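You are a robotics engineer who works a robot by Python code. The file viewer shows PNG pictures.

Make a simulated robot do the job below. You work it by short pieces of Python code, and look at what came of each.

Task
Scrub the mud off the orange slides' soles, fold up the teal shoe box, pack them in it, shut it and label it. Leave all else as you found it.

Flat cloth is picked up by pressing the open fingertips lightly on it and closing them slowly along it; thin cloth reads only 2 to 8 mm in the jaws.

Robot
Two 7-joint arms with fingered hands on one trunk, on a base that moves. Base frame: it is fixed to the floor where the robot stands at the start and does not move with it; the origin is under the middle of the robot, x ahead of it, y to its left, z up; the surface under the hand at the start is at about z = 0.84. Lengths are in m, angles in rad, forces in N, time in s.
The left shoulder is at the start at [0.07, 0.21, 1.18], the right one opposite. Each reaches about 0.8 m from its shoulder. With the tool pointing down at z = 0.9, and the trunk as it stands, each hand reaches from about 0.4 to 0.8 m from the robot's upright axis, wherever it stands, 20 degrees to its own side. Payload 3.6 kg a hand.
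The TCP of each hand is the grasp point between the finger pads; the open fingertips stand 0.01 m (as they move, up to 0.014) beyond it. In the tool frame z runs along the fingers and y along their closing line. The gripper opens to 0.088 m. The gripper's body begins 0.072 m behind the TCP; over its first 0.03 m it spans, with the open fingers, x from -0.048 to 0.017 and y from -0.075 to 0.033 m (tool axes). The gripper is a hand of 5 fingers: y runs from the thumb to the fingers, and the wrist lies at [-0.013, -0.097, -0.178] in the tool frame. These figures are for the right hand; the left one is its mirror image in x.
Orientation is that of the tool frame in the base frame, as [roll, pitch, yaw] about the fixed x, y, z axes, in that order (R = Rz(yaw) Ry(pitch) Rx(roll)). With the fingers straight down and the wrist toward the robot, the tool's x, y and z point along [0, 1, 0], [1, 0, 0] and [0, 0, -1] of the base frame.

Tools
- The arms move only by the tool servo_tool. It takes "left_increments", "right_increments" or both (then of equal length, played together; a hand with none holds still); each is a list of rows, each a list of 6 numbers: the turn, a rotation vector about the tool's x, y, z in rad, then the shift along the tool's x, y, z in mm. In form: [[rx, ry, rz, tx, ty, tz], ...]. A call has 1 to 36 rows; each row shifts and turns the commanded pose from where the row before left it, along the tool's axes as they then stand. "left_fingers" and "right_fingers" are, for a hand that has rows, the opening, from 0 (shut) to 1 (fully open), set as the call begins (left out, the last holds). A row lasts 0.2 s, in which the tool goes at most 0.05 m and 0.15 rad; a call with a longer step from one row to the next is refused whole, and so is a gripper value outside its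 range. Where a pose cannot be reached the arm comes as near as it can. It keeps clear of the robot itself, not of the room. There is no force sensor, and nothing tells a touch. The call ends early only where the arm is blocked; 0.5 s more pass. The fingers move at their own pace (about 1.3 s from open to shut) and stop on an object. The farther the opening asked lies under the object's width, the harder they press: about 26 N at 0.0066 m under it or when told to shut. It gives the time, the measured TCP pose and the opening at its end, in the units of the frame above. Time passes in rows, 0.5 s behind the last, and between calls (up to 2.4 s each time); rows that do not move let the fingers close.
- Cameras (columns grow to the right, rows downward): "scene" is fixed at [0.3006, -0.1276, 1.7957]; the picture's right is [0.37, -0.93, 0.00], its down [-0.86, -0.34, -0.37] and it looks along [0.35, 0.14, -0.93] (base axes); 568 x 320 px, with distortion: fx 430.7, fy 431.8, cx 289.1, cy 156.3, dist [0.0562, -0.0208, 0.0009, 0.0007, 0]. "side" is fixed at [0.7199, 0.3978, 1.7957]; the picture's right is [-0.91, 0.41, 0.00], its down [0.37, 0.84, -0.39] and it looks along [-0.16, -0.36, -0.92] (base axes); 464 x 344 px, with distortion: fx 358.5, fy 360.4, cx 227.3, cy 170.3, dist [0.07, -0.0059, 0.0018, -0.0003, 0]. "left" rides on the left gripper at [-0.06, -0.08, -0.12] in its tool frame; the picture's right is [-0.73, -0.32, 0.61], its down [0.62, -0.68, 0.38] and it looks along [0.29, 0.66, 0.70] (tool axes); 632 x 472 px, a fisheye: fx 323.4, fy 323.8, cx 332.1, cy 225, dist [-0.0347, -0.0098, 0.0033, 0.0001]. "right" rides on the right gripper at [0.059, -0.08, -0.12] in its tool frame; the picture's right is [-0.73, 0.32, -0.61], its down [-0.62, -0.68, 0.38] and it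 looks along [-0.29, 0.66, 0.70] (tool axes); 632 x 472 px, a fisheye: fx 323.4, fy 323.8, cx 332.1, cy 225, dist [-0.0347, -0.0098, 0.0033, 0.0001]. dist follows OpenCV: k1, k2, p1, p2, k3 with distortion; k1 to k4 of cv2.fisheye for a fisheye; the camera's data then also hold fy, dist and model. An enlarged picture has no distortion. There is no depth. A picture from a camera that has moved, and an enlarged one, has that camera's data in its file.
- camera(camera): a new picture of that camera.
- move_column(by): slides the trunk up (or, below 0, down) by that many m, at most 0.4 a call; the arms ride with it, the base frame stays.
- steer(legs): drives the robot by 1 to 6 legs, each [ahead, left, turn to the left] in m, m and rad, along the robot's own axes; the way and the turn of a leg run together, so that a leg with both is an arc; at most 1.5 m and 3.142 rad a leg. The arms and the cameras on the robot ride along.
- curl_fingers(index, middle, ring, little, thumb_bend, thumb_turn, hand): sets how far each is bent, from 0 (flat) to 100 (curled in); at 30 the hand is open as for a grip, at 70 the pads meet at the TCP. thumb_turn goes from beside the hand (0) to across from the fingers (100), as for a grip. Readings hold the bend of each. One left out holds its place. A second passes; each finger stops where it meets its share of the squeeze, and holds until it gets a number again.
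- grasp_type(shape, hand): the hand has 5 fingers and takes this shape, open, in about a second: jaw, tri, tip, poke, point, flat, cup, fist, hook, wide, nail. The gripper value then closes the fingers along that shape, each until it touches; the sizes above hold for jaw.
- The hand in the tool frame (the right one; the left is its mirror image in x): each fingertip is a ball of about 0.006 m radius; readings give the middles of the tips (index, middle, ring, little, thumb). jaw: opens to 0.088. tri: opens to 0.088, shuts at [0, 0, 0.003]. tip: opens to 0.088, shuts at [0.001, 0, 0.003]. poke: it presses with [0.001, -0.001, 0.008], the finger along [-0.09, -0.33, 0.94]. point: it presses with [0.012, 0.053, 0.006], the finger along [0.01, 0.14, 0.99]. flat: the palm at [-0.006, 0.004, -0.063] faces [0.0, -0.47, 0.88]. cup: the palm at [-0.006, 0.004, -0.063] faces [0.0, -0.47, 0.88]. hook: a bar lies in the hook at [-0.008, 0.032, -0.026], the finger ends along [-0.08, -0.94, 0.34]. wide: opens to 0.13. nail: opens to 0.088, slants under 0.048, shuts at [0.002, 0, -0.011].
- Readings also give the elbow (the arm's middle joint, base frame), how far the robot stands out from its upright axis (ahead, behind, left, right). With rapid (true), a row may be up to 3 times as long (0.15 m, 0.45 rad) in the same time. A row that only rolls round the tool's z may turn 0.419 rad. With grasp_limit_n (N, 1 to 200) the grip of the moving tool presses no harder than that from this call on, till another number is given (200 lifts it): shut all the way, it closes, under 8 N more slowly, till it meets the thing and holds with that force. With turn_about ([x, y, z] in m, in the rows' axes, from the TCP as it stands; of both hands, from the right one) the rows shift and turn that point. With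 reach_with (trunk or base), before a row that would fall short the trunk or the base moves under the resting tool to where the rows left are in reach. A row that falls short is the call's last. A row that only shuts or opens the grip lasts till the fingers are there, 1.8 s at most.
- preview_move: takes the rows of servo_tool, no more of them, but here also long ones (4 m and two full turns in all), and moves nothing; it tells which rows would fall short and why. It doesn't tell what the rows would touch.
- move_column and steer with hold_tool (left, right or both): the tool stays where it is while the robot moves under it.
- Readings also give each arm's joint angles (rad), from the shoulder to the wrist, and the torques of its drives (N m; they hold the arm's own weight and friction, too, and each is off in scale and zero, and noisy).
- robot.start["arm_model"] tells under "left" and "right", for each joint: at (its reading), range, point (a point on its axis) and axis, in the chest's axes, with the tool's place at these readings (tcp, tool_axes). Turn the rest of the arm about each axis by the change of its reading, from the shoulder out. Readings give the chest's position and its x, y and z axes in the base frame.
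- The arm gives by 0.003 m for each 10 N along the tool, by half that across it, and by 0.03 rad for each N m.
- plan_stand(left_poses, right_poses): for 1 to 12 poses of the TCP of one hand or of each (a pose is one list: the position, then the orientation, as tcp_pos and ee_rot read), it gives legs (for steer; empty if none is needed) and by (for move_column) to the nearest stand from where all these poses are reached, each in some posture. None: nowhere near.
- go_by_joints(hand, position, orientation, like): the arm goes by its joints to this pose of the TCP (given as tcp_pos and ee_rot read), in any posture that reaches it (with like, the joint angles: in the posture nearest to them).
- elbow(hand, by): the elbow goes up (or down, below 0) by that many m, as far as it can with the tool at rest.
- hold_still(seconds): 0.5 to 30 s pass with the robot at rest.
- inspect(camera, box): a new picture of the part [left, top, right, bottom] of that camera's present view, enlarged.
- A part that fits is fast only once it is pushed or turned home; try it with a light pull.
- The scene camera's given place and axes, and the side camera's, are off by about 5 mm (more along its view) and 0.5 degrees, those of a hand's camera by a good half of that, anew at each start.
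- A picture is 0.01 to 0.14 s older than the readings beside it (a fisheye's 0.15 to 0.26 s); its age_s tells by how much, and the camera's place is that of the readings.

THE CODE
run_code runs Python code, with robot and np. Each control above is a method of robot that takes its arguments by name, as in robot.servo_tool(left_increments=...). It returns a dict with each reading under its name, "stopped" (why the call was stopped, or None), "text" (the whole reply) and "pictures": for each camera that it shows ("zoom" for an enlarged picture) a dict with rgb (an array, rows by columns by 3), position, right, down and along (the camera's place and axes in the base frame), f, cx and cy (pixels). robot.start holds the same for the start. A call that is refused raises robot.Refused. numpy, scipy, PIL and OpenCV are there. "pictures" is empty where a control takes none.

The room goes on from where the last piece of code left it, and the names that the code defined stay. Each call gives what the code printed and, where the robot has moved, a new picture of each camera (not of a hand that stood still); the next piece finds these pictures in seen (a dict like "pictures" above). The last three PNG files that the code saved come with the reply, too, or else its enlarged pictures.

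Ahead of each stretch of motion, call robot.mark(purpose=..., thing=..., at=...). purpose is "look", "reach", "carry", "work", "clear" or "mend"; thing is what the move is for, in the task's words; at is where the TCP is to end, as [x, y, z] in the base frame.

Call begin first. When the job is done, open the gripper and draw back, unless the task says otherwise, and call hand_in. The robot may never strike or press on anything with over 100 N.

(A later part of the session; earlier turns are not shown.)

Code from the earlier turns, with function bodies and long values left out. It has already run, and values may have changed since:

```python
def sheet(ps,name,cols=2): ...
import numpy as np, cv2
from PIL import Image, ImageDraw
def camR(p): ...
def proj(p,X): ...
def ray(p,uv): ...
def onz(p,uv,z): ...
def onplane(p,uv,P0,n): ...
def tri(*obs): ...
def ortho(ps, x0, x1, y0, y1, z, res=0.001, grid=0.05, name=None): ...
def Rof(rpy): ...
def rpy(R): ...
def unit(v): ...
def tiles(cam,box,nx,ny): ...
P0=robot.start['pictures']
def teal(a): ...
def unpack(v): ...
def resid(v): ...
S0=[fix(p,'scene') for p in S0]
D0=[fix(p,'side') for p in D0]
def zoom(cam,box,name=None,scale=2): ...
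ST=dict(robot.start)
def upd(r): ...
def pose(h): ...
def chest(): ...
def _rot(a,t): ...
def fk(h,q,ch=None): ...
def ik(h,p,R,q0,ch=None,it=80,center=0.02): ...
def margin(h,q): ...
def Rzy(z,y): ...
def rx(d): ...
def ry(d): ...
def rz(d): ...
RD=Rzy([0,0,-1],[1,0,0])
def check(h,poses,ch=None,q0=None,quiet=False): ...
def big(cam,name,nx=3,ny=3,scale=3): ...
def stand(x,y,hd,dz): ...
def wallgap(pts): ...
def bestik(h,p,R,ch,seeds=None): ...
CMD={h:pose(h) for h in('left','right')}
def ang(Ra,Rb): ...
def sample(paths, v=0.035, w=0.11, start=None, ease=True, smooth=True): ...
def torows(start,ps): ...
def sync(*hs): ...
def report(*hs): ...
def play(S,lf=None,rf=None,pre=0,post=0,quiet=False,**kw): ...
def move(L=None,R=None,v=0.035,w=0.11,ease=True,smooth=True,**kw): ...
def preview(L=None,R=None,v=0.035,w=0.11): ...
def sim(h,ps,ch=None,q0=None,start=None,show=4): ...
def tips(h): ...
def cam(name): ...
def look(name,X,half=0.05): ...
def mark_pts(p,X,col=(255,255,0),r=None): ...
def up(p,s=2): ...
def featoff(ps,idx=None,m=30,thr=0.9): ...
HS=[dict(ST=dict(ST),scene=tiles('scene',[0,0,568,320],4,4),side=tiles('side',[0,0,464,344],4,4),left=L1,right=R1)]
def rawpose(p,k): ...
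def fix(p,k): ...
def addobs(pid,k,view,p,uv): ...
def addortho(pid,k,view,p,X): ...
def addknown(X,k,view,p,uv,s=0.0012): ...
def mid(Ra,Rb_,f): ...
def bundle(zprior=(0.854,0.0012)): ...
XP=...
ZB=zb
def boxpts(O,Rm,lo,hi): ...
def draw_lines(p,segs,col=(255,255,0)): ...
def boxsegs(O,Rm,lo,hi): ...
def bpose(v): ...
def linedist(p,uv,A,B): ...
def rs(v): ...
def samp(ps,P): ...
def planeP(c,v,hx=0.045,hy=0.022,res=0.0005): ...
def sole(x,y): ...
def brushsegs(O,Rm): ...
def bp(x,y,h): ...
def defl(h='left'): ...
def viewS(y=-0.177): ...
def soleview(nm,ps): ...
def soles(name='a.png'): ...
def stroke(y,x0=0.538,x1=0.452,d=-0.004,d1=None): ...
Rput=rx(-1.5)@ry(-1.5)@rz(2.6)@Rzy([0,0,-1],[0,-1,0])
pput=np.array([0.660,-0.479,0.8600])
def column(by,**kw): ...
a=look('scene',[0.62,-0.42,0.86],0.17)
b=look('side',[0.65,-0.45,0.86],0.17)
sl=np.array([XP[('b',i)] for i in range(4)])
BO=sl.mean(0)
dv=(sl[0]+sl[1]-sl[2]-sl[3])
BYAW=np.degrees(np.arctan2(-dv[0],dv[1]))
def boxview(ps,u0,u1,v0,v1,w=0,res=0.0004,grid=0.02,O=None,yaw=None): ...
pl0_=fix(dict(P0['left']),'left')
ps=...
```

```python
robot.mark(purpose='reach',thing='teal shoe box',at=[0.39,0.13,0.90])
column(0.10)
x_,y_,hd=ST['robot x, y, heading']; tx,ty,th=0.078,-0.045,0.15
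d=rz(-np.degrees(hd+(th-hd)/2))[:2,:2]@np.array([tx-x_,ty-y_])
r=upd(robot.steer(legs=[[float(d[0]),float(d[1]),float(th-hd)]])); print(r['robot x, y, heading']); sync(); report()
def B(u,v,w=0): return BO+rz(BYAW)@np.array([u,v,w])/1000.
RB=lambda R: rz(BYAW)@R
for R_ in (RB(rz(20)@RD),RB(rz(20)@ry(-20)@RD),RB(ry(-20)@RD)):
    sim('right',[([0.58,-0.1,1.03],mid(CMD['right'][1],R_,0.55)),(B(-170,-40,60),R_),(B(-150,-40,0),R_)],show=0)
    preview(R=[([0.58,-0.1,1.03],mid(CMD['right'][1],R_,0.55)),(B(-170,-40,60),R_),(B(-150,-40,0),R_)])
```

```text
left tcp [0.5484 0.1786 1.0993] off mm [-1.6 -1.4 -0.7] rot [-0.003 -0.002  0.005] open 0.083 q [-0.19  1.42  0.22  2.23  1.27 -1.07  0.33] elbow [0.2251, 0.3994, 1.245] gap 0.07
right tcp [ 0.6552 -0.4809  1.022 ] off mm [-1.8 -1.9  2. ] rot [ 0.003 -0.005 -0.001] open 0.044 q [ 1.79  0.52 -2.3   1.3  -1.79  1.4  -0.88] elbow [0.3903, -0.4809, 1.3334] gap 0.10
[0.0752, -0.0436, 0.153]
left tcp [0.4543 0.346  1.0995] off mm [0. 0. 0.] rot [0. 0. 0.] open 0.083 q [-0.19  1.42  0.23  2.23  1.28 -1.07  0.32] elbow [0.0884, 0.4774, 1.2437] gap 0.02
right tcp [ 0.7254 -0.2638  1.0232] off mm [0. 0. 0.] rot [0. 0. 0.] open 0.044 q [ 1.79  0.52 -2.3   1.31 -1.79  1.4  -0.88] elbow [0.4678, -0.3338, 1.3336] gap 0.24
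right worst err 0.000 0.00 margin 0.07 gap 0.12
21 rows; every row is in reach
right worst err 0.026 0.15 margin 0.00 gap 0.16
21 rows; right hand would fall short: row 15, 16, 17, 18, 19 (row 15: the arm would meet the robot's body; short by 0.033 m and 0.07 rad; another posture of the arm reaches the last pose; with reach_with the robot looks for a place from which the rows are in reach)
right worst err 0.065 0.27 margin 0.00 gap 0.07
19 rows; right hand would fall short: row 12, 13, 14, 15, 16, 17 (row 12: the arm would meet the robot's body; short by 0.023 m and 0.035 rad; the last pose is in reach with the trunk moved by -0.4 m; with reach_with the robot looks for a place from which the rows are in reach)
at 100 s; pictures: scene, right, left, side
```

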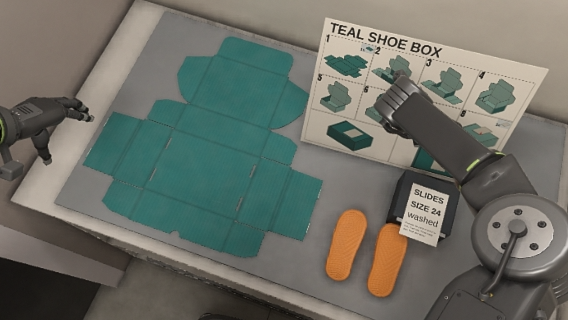

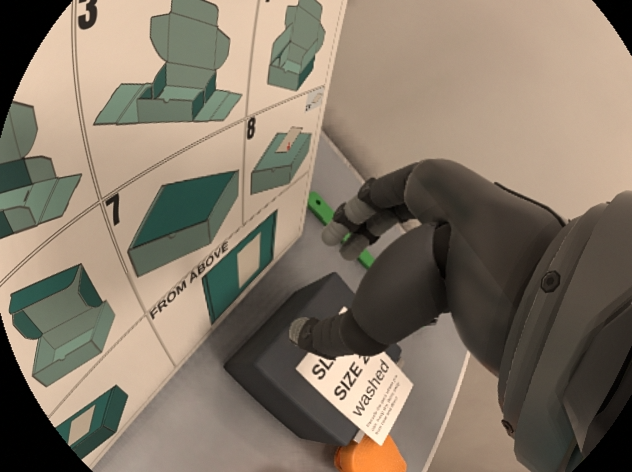

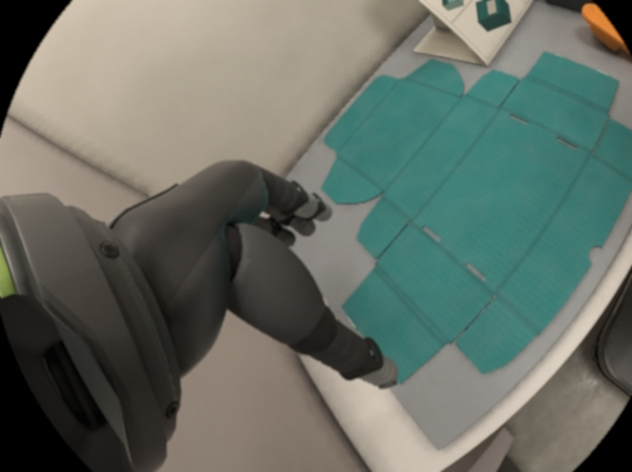

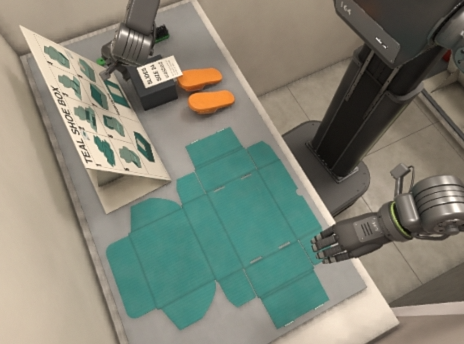

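```python
upd(robot.grasp_type(shape='nail',hand='left')); print(ST['left_fingertips'],ST['left_bend'],ST['left_opening'])
Rhold=RB(rz(65)@RD); Rsc=RB(rz(-10)@RD)
pR=[([0.62,-0.12,1.03],mid(CMD['right'][1],Rhold,0.6)),(B(10,-65,60),Rhold)]
pL=[([0.44,0.30,1.02],mid(CMD['left'][1],Rsc,0.6)),(B(-150,55,45),Rsc)]
sim('right',pR,show=0); sim('left',pL,show=0); preview(L=pL,R=pR)
for t in(-15,-30): preview(L=pL+[(B(-150,55,0),RB(ry(t)@rz(-10)@RD))])
```

```text
[[0.0001, 0.046, 0.0032], [0.008, -0.0034, -0.0356], [0.0203, -0.0063, -0.0417], [0.0305, -0.0073, -0.0455], [0.0, -0.0511, 0.0011]] [33.0, 90.0, 92.0, 91.0, 34.0, 98.0] 0.0793
right worst err 0.000 0.00 margin 0.07 gap 0.16
left worst err 0.000 0.00 margin 0.17 gap 0.02
24 rows; every row is in reach
11 rows; every row is in reach
13 rows; every row is in reach
at 101 s; pictures: scene, left, side
```

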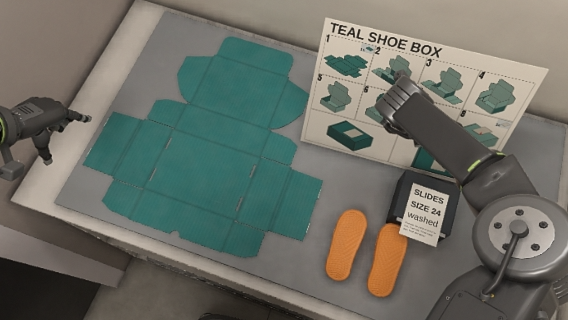

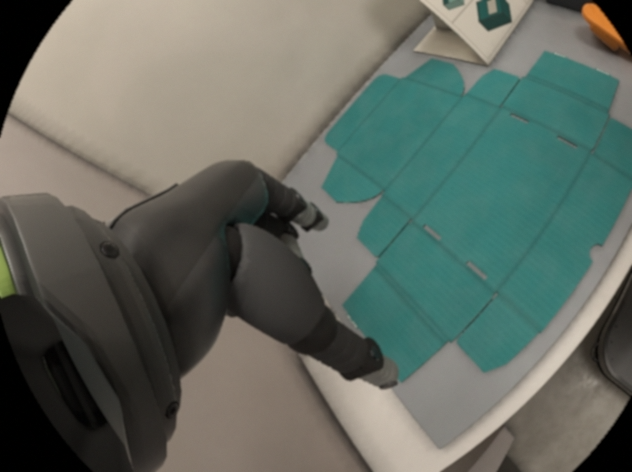

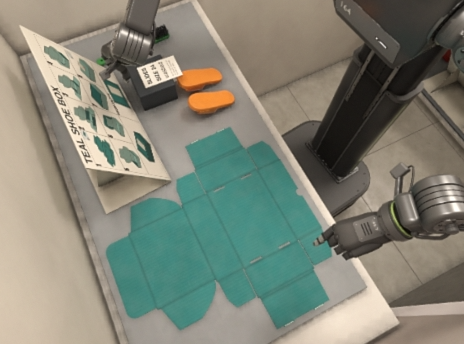

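```python
move(L=pL,R=pR,lf=0.42,rf=0.0,post=1)
print(ST['left_fingertips'],ST['left_bend'],ST['left_opening']); print(ST['right_fingertips'])
X=pose('left')[0]; allt=np.vstack([tips('left'),tips('right')])
pc=[look('left',X,0.04),look('right',X,0.04),up(look('side',X,0.045),1.8),up(look('scene',X,0.045),1.6)]
sheet([mark_pts(p,allt) for p in pc],'b.png',cols=2)
```

```text
left tcp [0.3991 0.2284 0.9008] off mm [ 1.3 -1.8  1. ] rot [-0.002 -0.    -0.003] open 0.0363 q [-0.24  0.97 -0.4   2.31  0.34 -1.    0.62] elbow [0.0572, 0.4149, 1.1062] gap 0.11
right tcp [0.565  0.1169 0.9151] off mm [ 2.1 -0.3  0.3] rot [ 0.    -0.001  0.   ] open 0.0 q [ 1.54  0.12 -2.21  1.45 -2.05  0.35 -2.4 ] elbow [0.482, -0.2077, 1.2674] gap 0.18
[[-0.0003, 0.0237, -0.0101], [0.0071, -0.0035, -0.039], [0.0214, -0.0064, -0.0462], [0.0316, -0.007, -0.0522], [-0.0012, -0.025, -0.0104]] [62.0, 93.0, 95.0, 96.0, 41.0, 100.0] 0.0363
[[0.0072, -0.002, 0.0018], [-0.0082, 0.0008, 0.0023], [-0.0209, -0.0034, -0.0552], [-0.0308, -0.005, -0.0597], [-0.0001, 0.0008, -0.0004]]
at 108 s; pictures: scene, right, left, side, b.png
```

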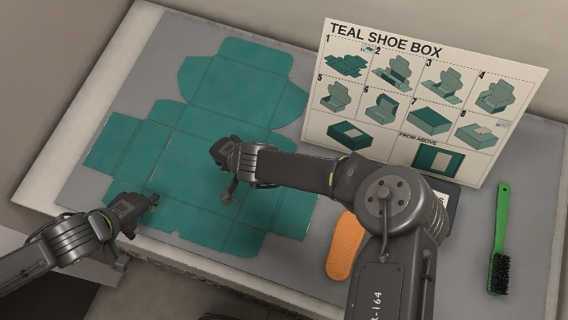

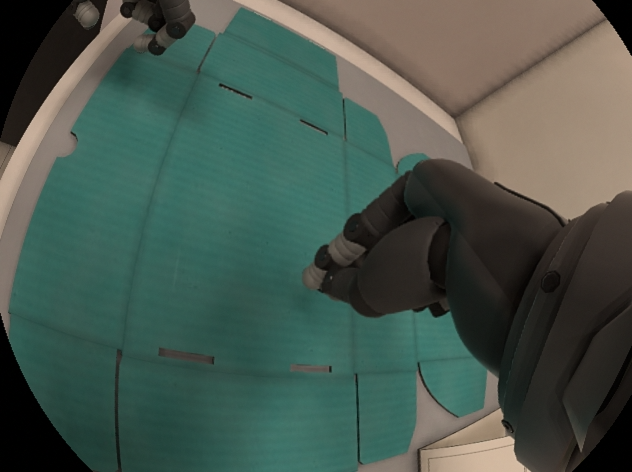

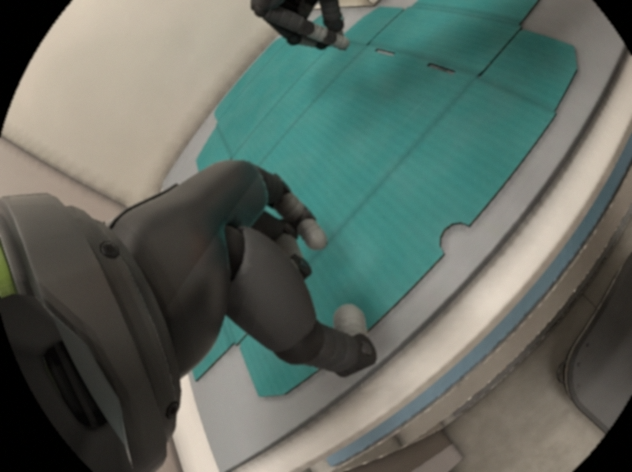

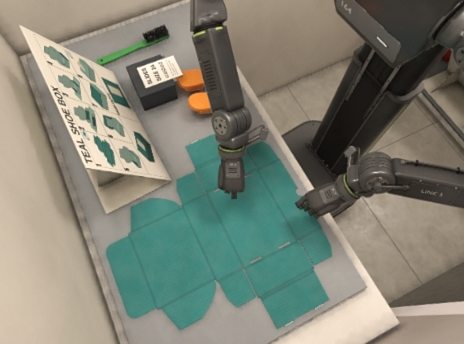

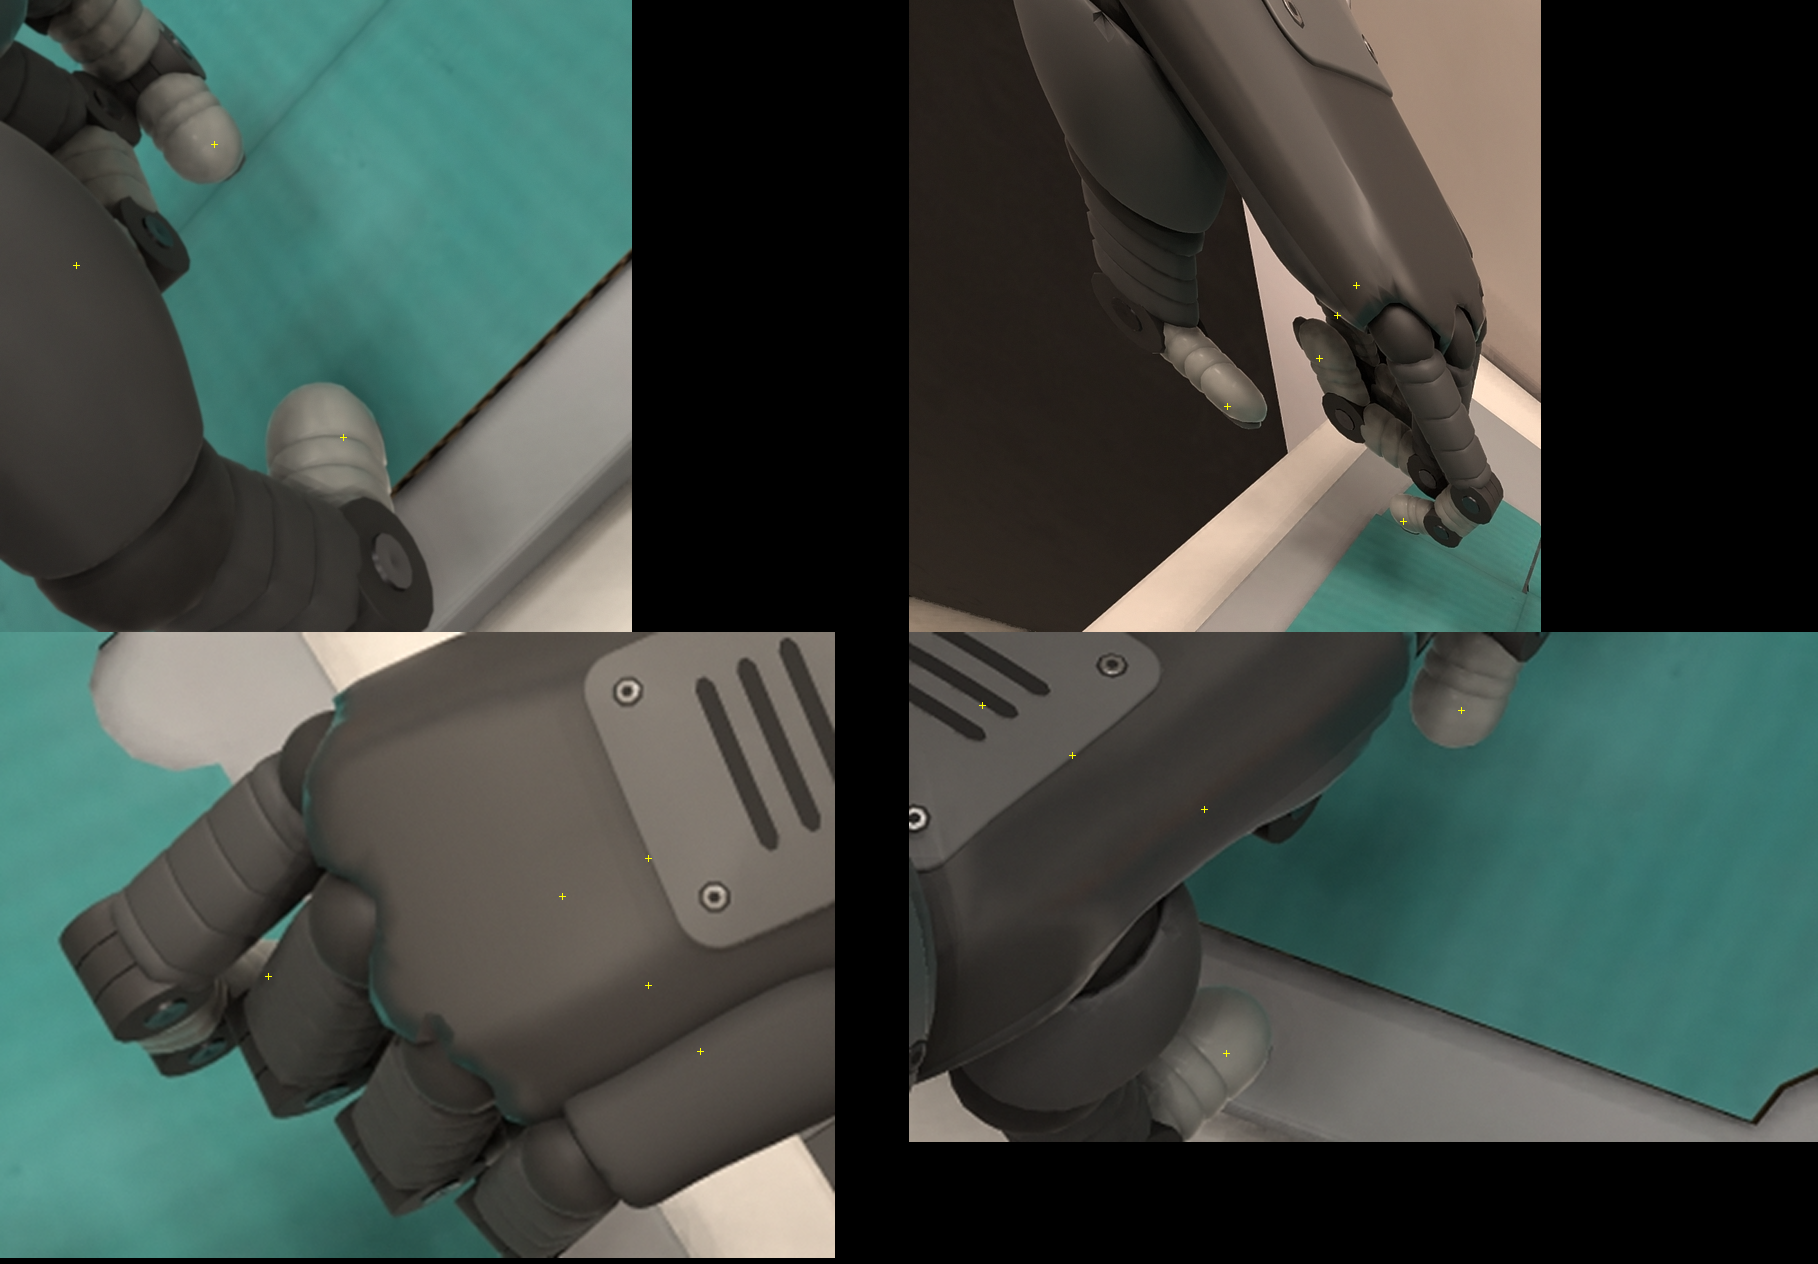

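```python
t=tips('left'); pL_,RL_=pose('left')
a=look('right',t[4],0.014); b=look('right',t[0],0.014)
def axes(p,X): 
    p=draw_lines(p,[(X,X+RL_[:,1]*0.01),(X+RL_[:,2]*0.006-RL_[:,1]*0.01,X+RL_[:,2]*0.006+RL_[:,1]*0.01)],(255,0,0)); return draw_lines(p,[(X,X+RL_[:,2]*0.006)],(0,128,255))
sheet([axes(a,t[4]),axes(b,t[0]),look('left',B(-153,35,0),0.015),look('left',B(-165,0,0),0.03)],'a.png')
print(RL_.T@(a['position']-t[4]))
```

```text
[-0.151   0.1218 -0.1281]
at 108 s; pictures: a.png
```

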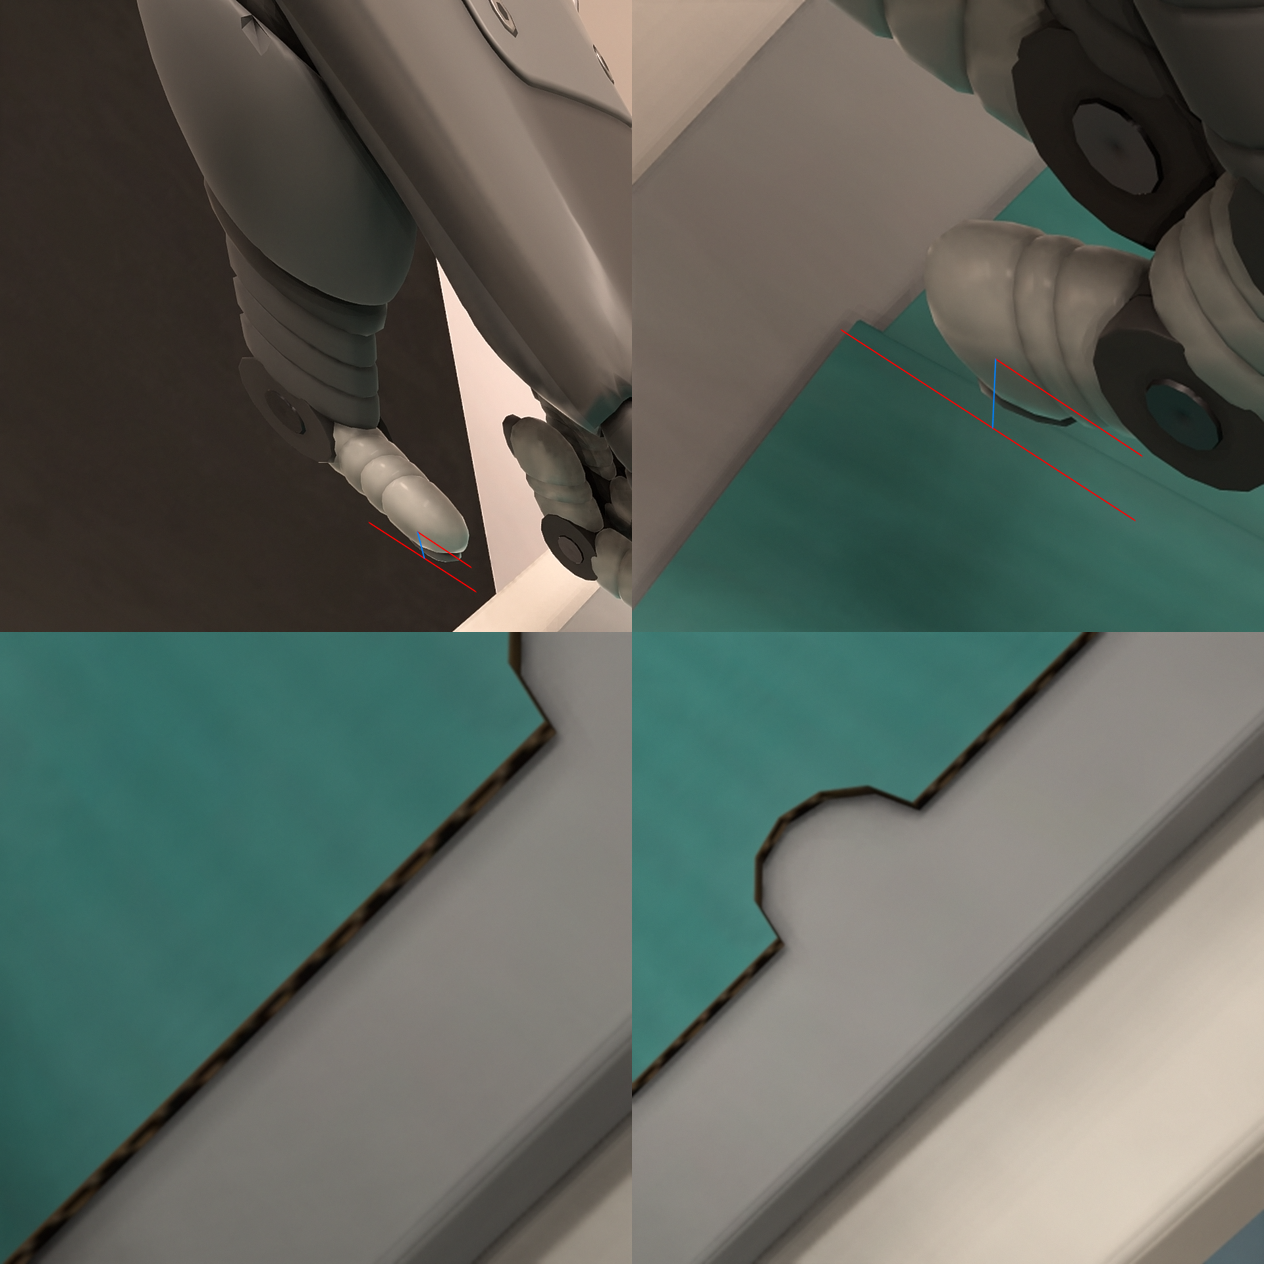

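```python
upd(robot.curl_fingers(hand='left',index=3)); print(ST['left_fingertips'],ST['left_bend'])
OFF={h:pose(h)[0]-CMD[h][0] for h in CMD}; print(OFF)
def tipat(h,i,X,R,loc=None):
    loc=np.array(ST[h+'_fingertips'][i]) if loc is None else np.asarray(loc)
    return (np.asarray(X)-R@loc-OFF[h],R)
def toB(X): return (np.asarray(X)-BO)@rz(BYAW)*1000
Rsc=RB(ry(3)@rz(-3)@RD)
THL=np.array([-0.0006,-0.025,-0.0104])
robot.mark(purpose='reach',thing='teal shoe box',at=B(-140,55,0).tolist())
print(ST['left_joint torques'],ST['right_joint torques'])
move(L=[tipat('left',4,B(-166,55,15),Rsc,THL),tipat('left',4,B(-166,55,5),Rsc,THL)],R=[(B(10,-65,18)-OFF['right'],Rhold),(B(10,-65,6)-OFF['right'],Rhold)],v=[0.02,0.005],post=1)
print(ST['left_joint torques'],ST['right_joint torques']); print(toB(tips('left')),toB(tips('right')))
def viewL(i=4,h='left',half=0.025):
    t=tips(h)[i]; o='right' if h=='left' else 'left'
    ps=[look(h,t,half),up(look('scene',t,half*1.3),1.6),up(look('side',t,half*1.5),1.6)]
    try: ps.append(look(o,t,half*1.3))
    except Exception as e: pass
    sheet(ps,'a.png')
viewL()
```

```text
[[-0.0078, 0.058, -0.0076], [0.0071, -0.0035, -0.039], [0.0214, -0.0064, -0.0462], [0.0316, -0.007, -0.0522], [-0.0012, -0.025, -0.0104]] [27.0, 93.0, 95.0, 96.0, 39.0, 100.0]
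{'left': array([ 0.0013, -0.0014,  0.001 ]), 'right': array([ 0.0023, -0.0001,  0.0003])}
[2.19, 5.16, 3.21, 3.98, -0.27, 0.44, -0.05] [16.29, 0.01, 4.91, -0.68, -0.16, -0.62, -0.05]
left tcp [0.4053 0.2313 0.8476] off mm [0.4 0.1 0.5] rot [0.002 0.    0.002] open 0.0908 q [-0.2   0.82 -0.46  2.15  0.23 -1.03  0.66] elbow [0.0615, 0.384, 1.0711] gap 0.12
right tcp [0.56   0.1176 0.864 ] off mm [-0.5  0.3  3.5] rot [ 0.003 -0.003 -0.001] open 0.0 q [ 1.39  0.1  -2.18  1.33 -2.14  0.34 -2.43] elbow [0.476, -0.2064, 1.2161] gap 0.13
[2.79, 4.85, 2.87, 4.49, -0.27, 0.36, -0.05] [12.28, 0.11, 2.29, -0.69, 0.02, 0.46, -0.08]
[[ -61.7293   43.0668    7.1582]
 [-143.5436   63.0177   31.9246]
 [-145.3408   77.4333   39.2528]
 [-145.1126   87.6407   45.2659]
 [-166.9059   55.8523    4.5027]] [[ -0.2221 -64.0064   8.1782]
 [ 14.9447 -67.222    6.921 ]
 [ 24.4826 -76.5402  64.4308]
 [ 32.7604 -82.1901  68.9448]
 [  7.8526 -63.2557   9.0069]]
at 112 s; pictures: scene, right, left, side, a.png
```

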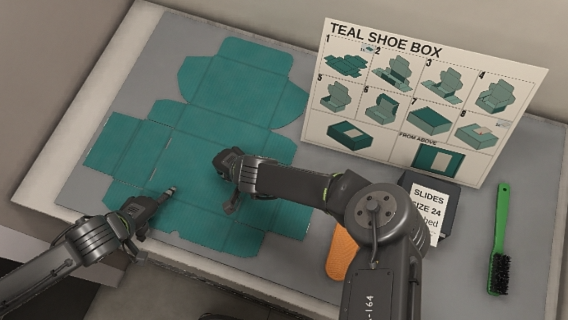

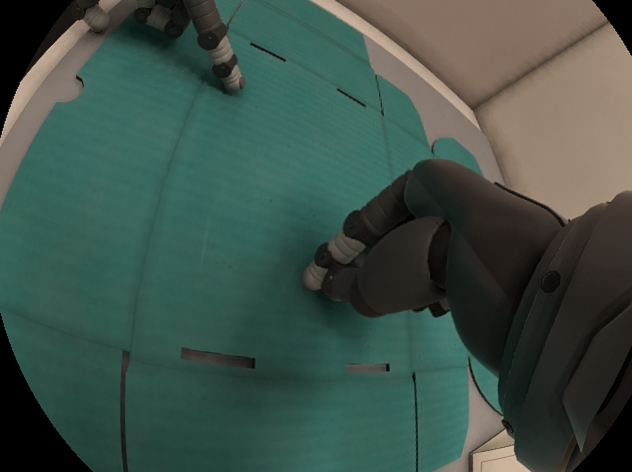

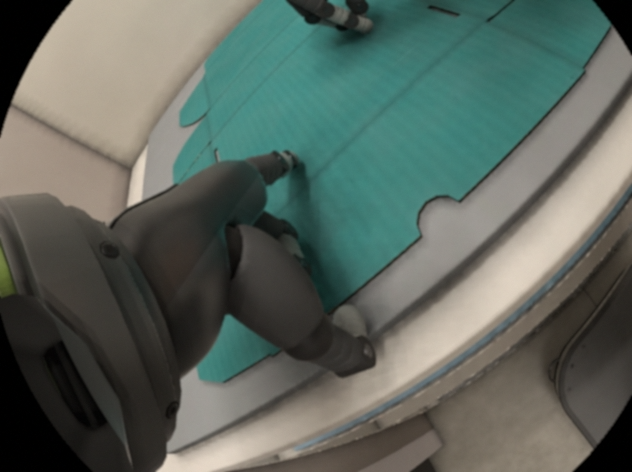

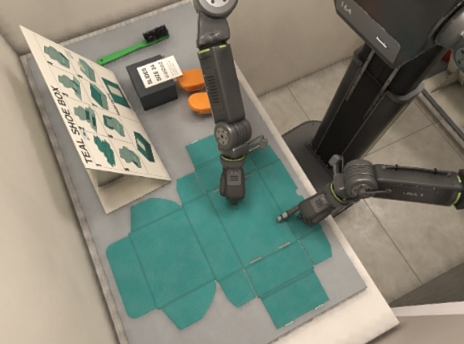

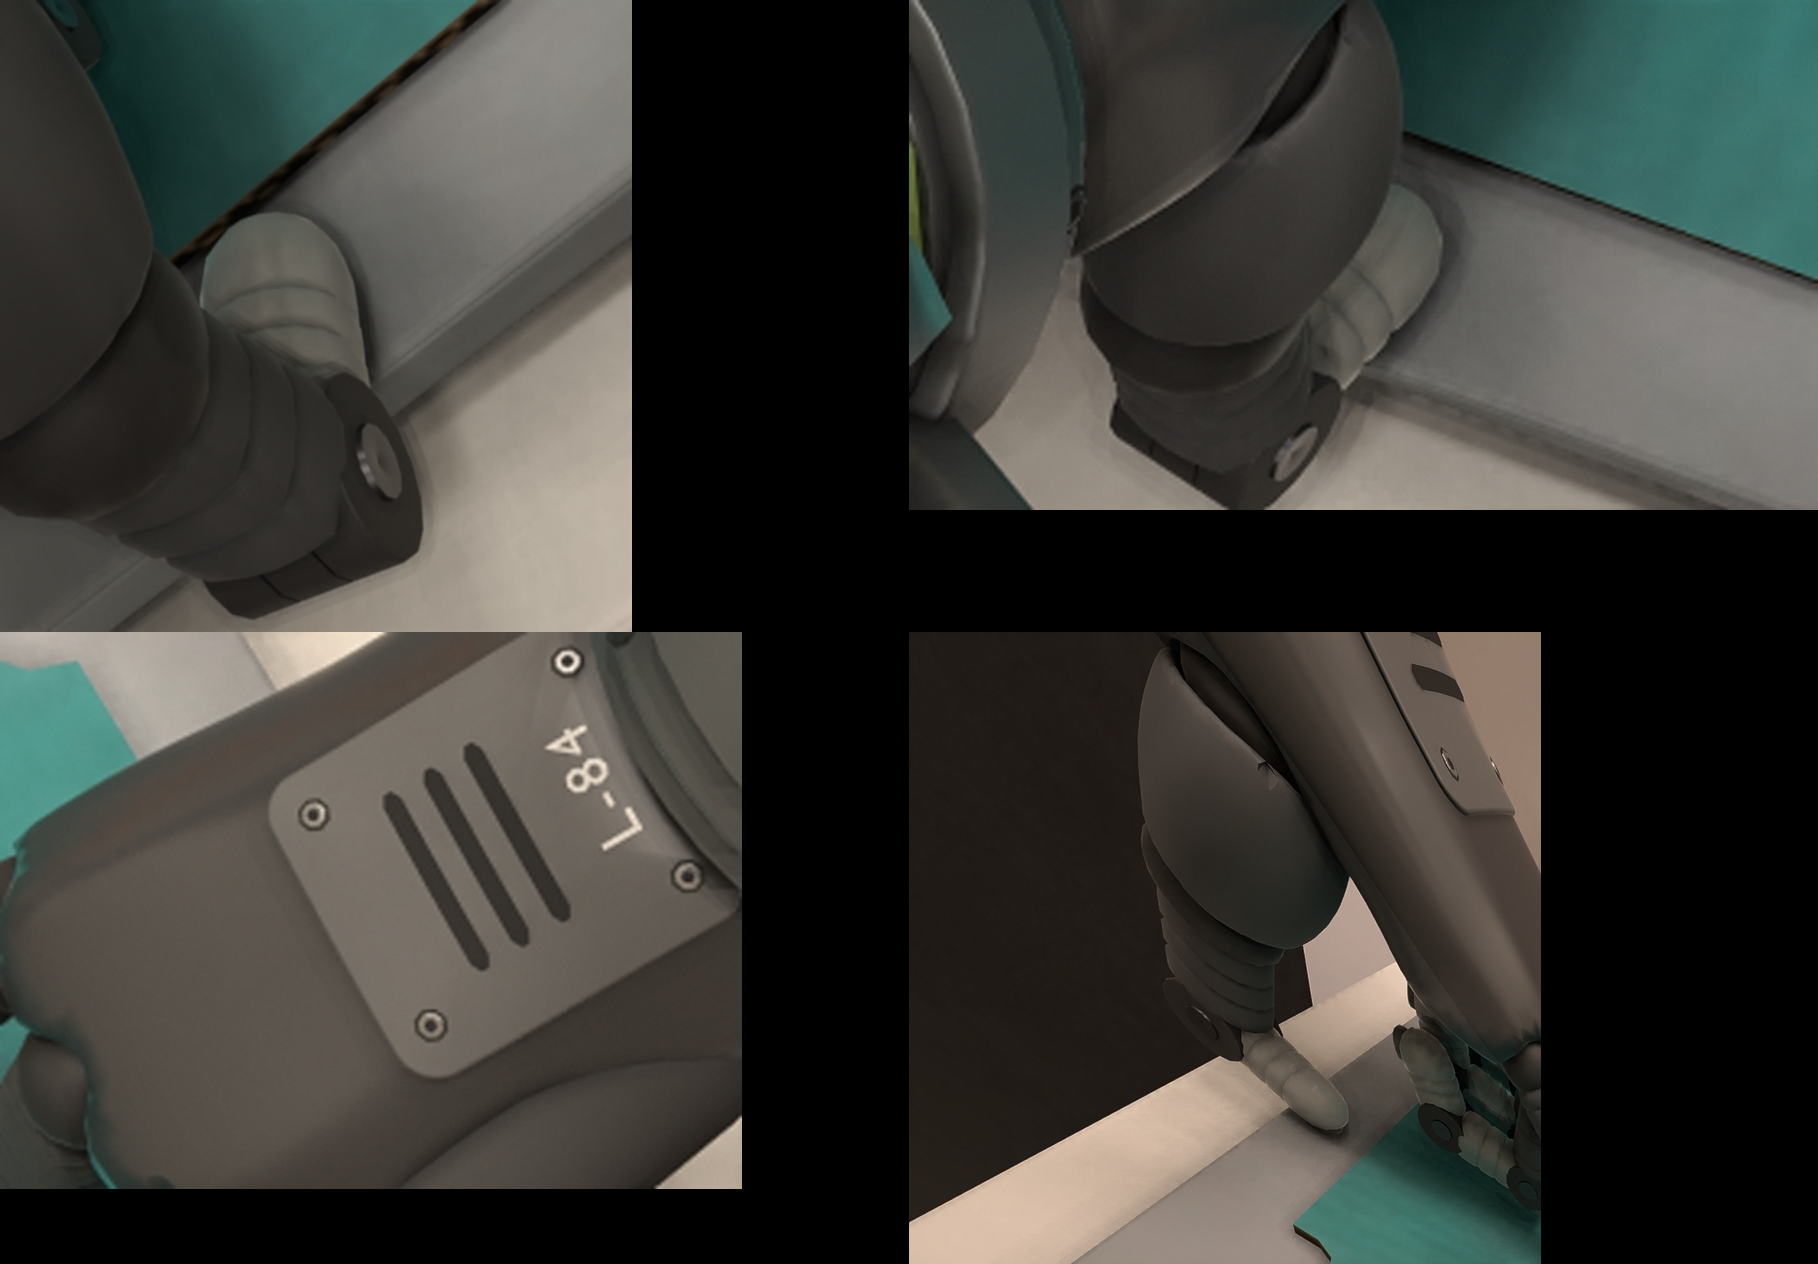

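```python
OFF['left']=np.array([0.0006,0,0.0006])
Rsc=RB(ry(-2)@rz(-3)@RD)
move(L=[tipat('left',4,B(-165,55,2.2),Rsc,THL)],v=0.003,post=1)
print(ST['left_joint torques'],ST['left_bend'],ST['left_fingertips']); print(toB(tips('left')))
viewL()
```

```text
left tcp [0.4087 0.2303 0.848 ] off mm [1.1 0.4 1.1] rot [ 0.    -0.004  0.002] open 0.0899 q [-0.26  0.8  -0.44  2.15  0.13 -0.93  0.69] elbow [0.0486, 0.3761, 1.0706] gap 0.11
[1.57, 3.65, 1.87, 2.92, -0.17, 0.23, -0.12] [3.0, 93.0, 95.0, 96.0, 40.0, 100.0] [[-0.0085, 0.0788, -0.018], [0.0071, -0.0035, -0.039], [0.0214, -0.0064, -0.0462], [0.0316, -0.007, -0.0522], [-0.0014, -0.0259, -0.0107]]
[[ -61.5843   42.2252   14.2116]
 [-143.7487   61.9329   32.0517]
 [-146.2042   76.36     39.1631]
 [-146.5236   86.5769   45.1558]
 [-165.4365   54.5691    2.8916]]
at 113 s; pictures: scene, left, side, a.png
```

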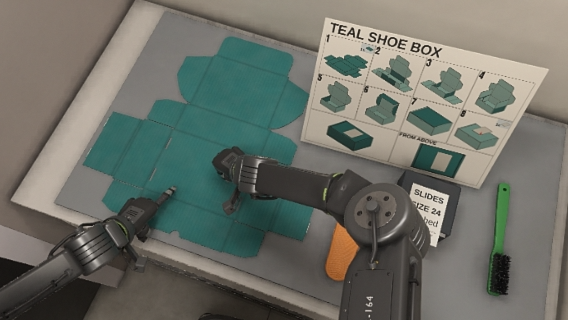

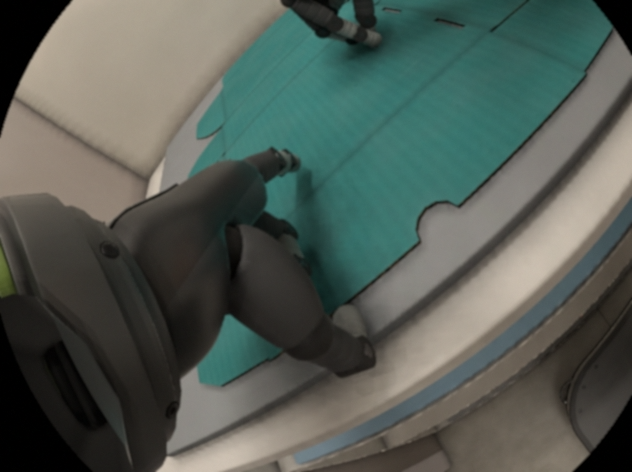

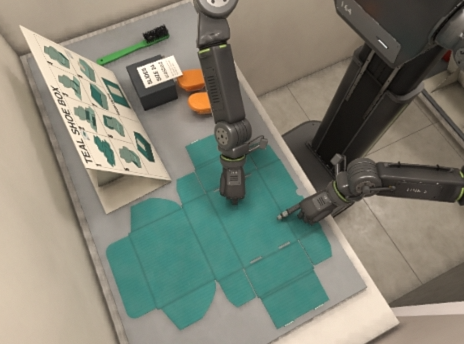

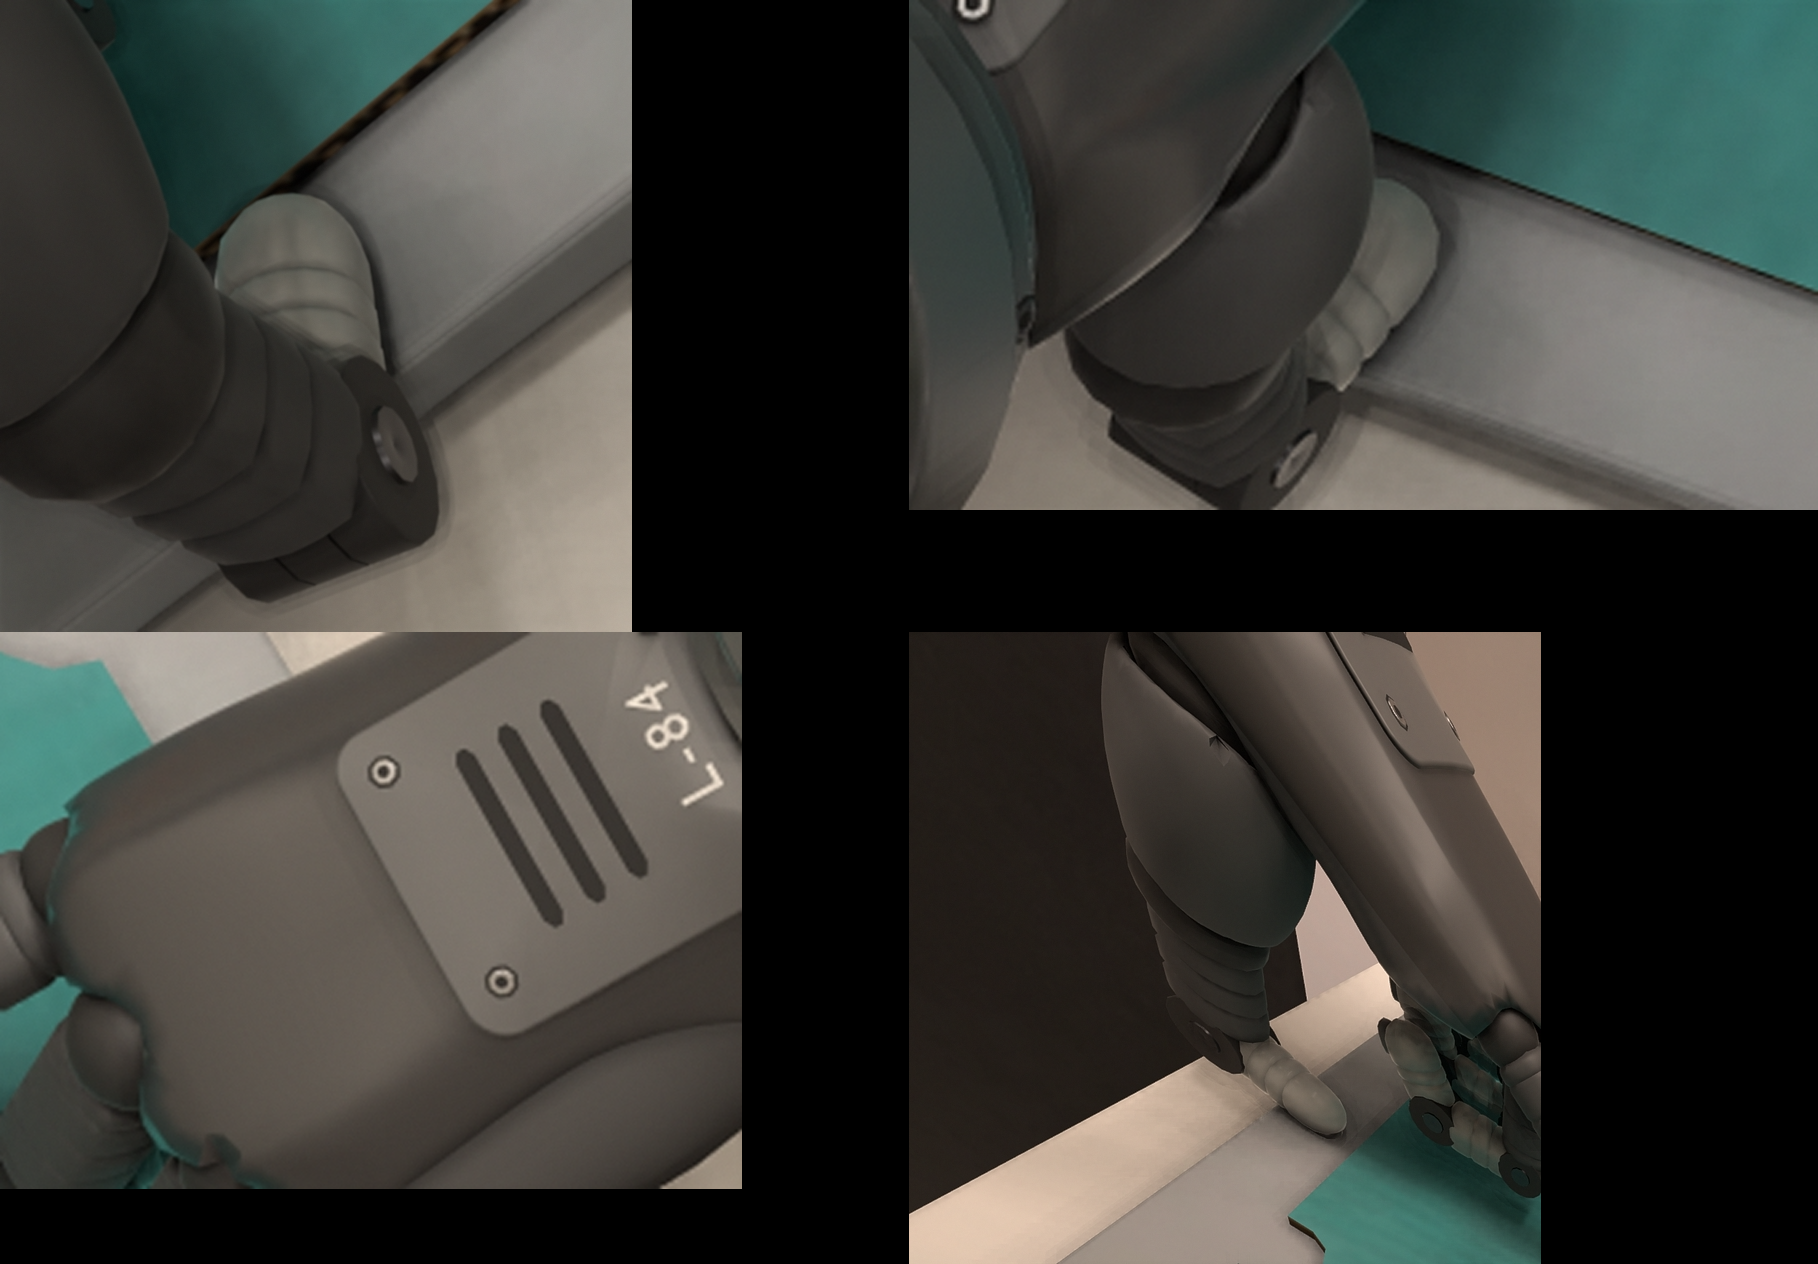

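```python
robot.mark(purpose='work',thing='teal shoe box',at=B(-55,55,60).tolist())
move(L=[tipat('left',4,B(-158,55,2.2),Rsc,THL)],v=0.0025,post=1)
print(ST['left_joint torques'],ST['left_bend'],ST['left_fingertips']); print(toB(tips('left')))
viewL()
```

```text
left tcp [0.4159 0.2305 0.8481] off mm [1.3 0.3 1.2] rot [ 0.    -0.002  0.005] open 0.0902 q [-0.24  0.79 -0.44  2.14  0.14 -0.94  0.68] elbow [0.0569, 0.377, 1.0633] gap 0.11
[2.19, 4.57, 2.63, 2.75, -0.4, 0.5, -0.13] [3.0, 93.0, 95.0, 96.0, 40.0, 99.0] [[-0.0085, 0.0788, -0.018], [0.0071, -0.0035, -0.039], [0.0214, -0.0064, -0.0462], [0.0316, -0.007, -0.0522], [-0.0014, -0.0259, -0.0107]]
[[ -54.3036   42.344    14.1554]
 [-136.491    61.8031   32.1616]
 [-138.9756   76.222    39.2793]
 [-139.3137   86.4373   45.2737]
 [-158.2148   54.3769    3.0442]]
at 114 s; pictures: scene, left, side, a.png
```

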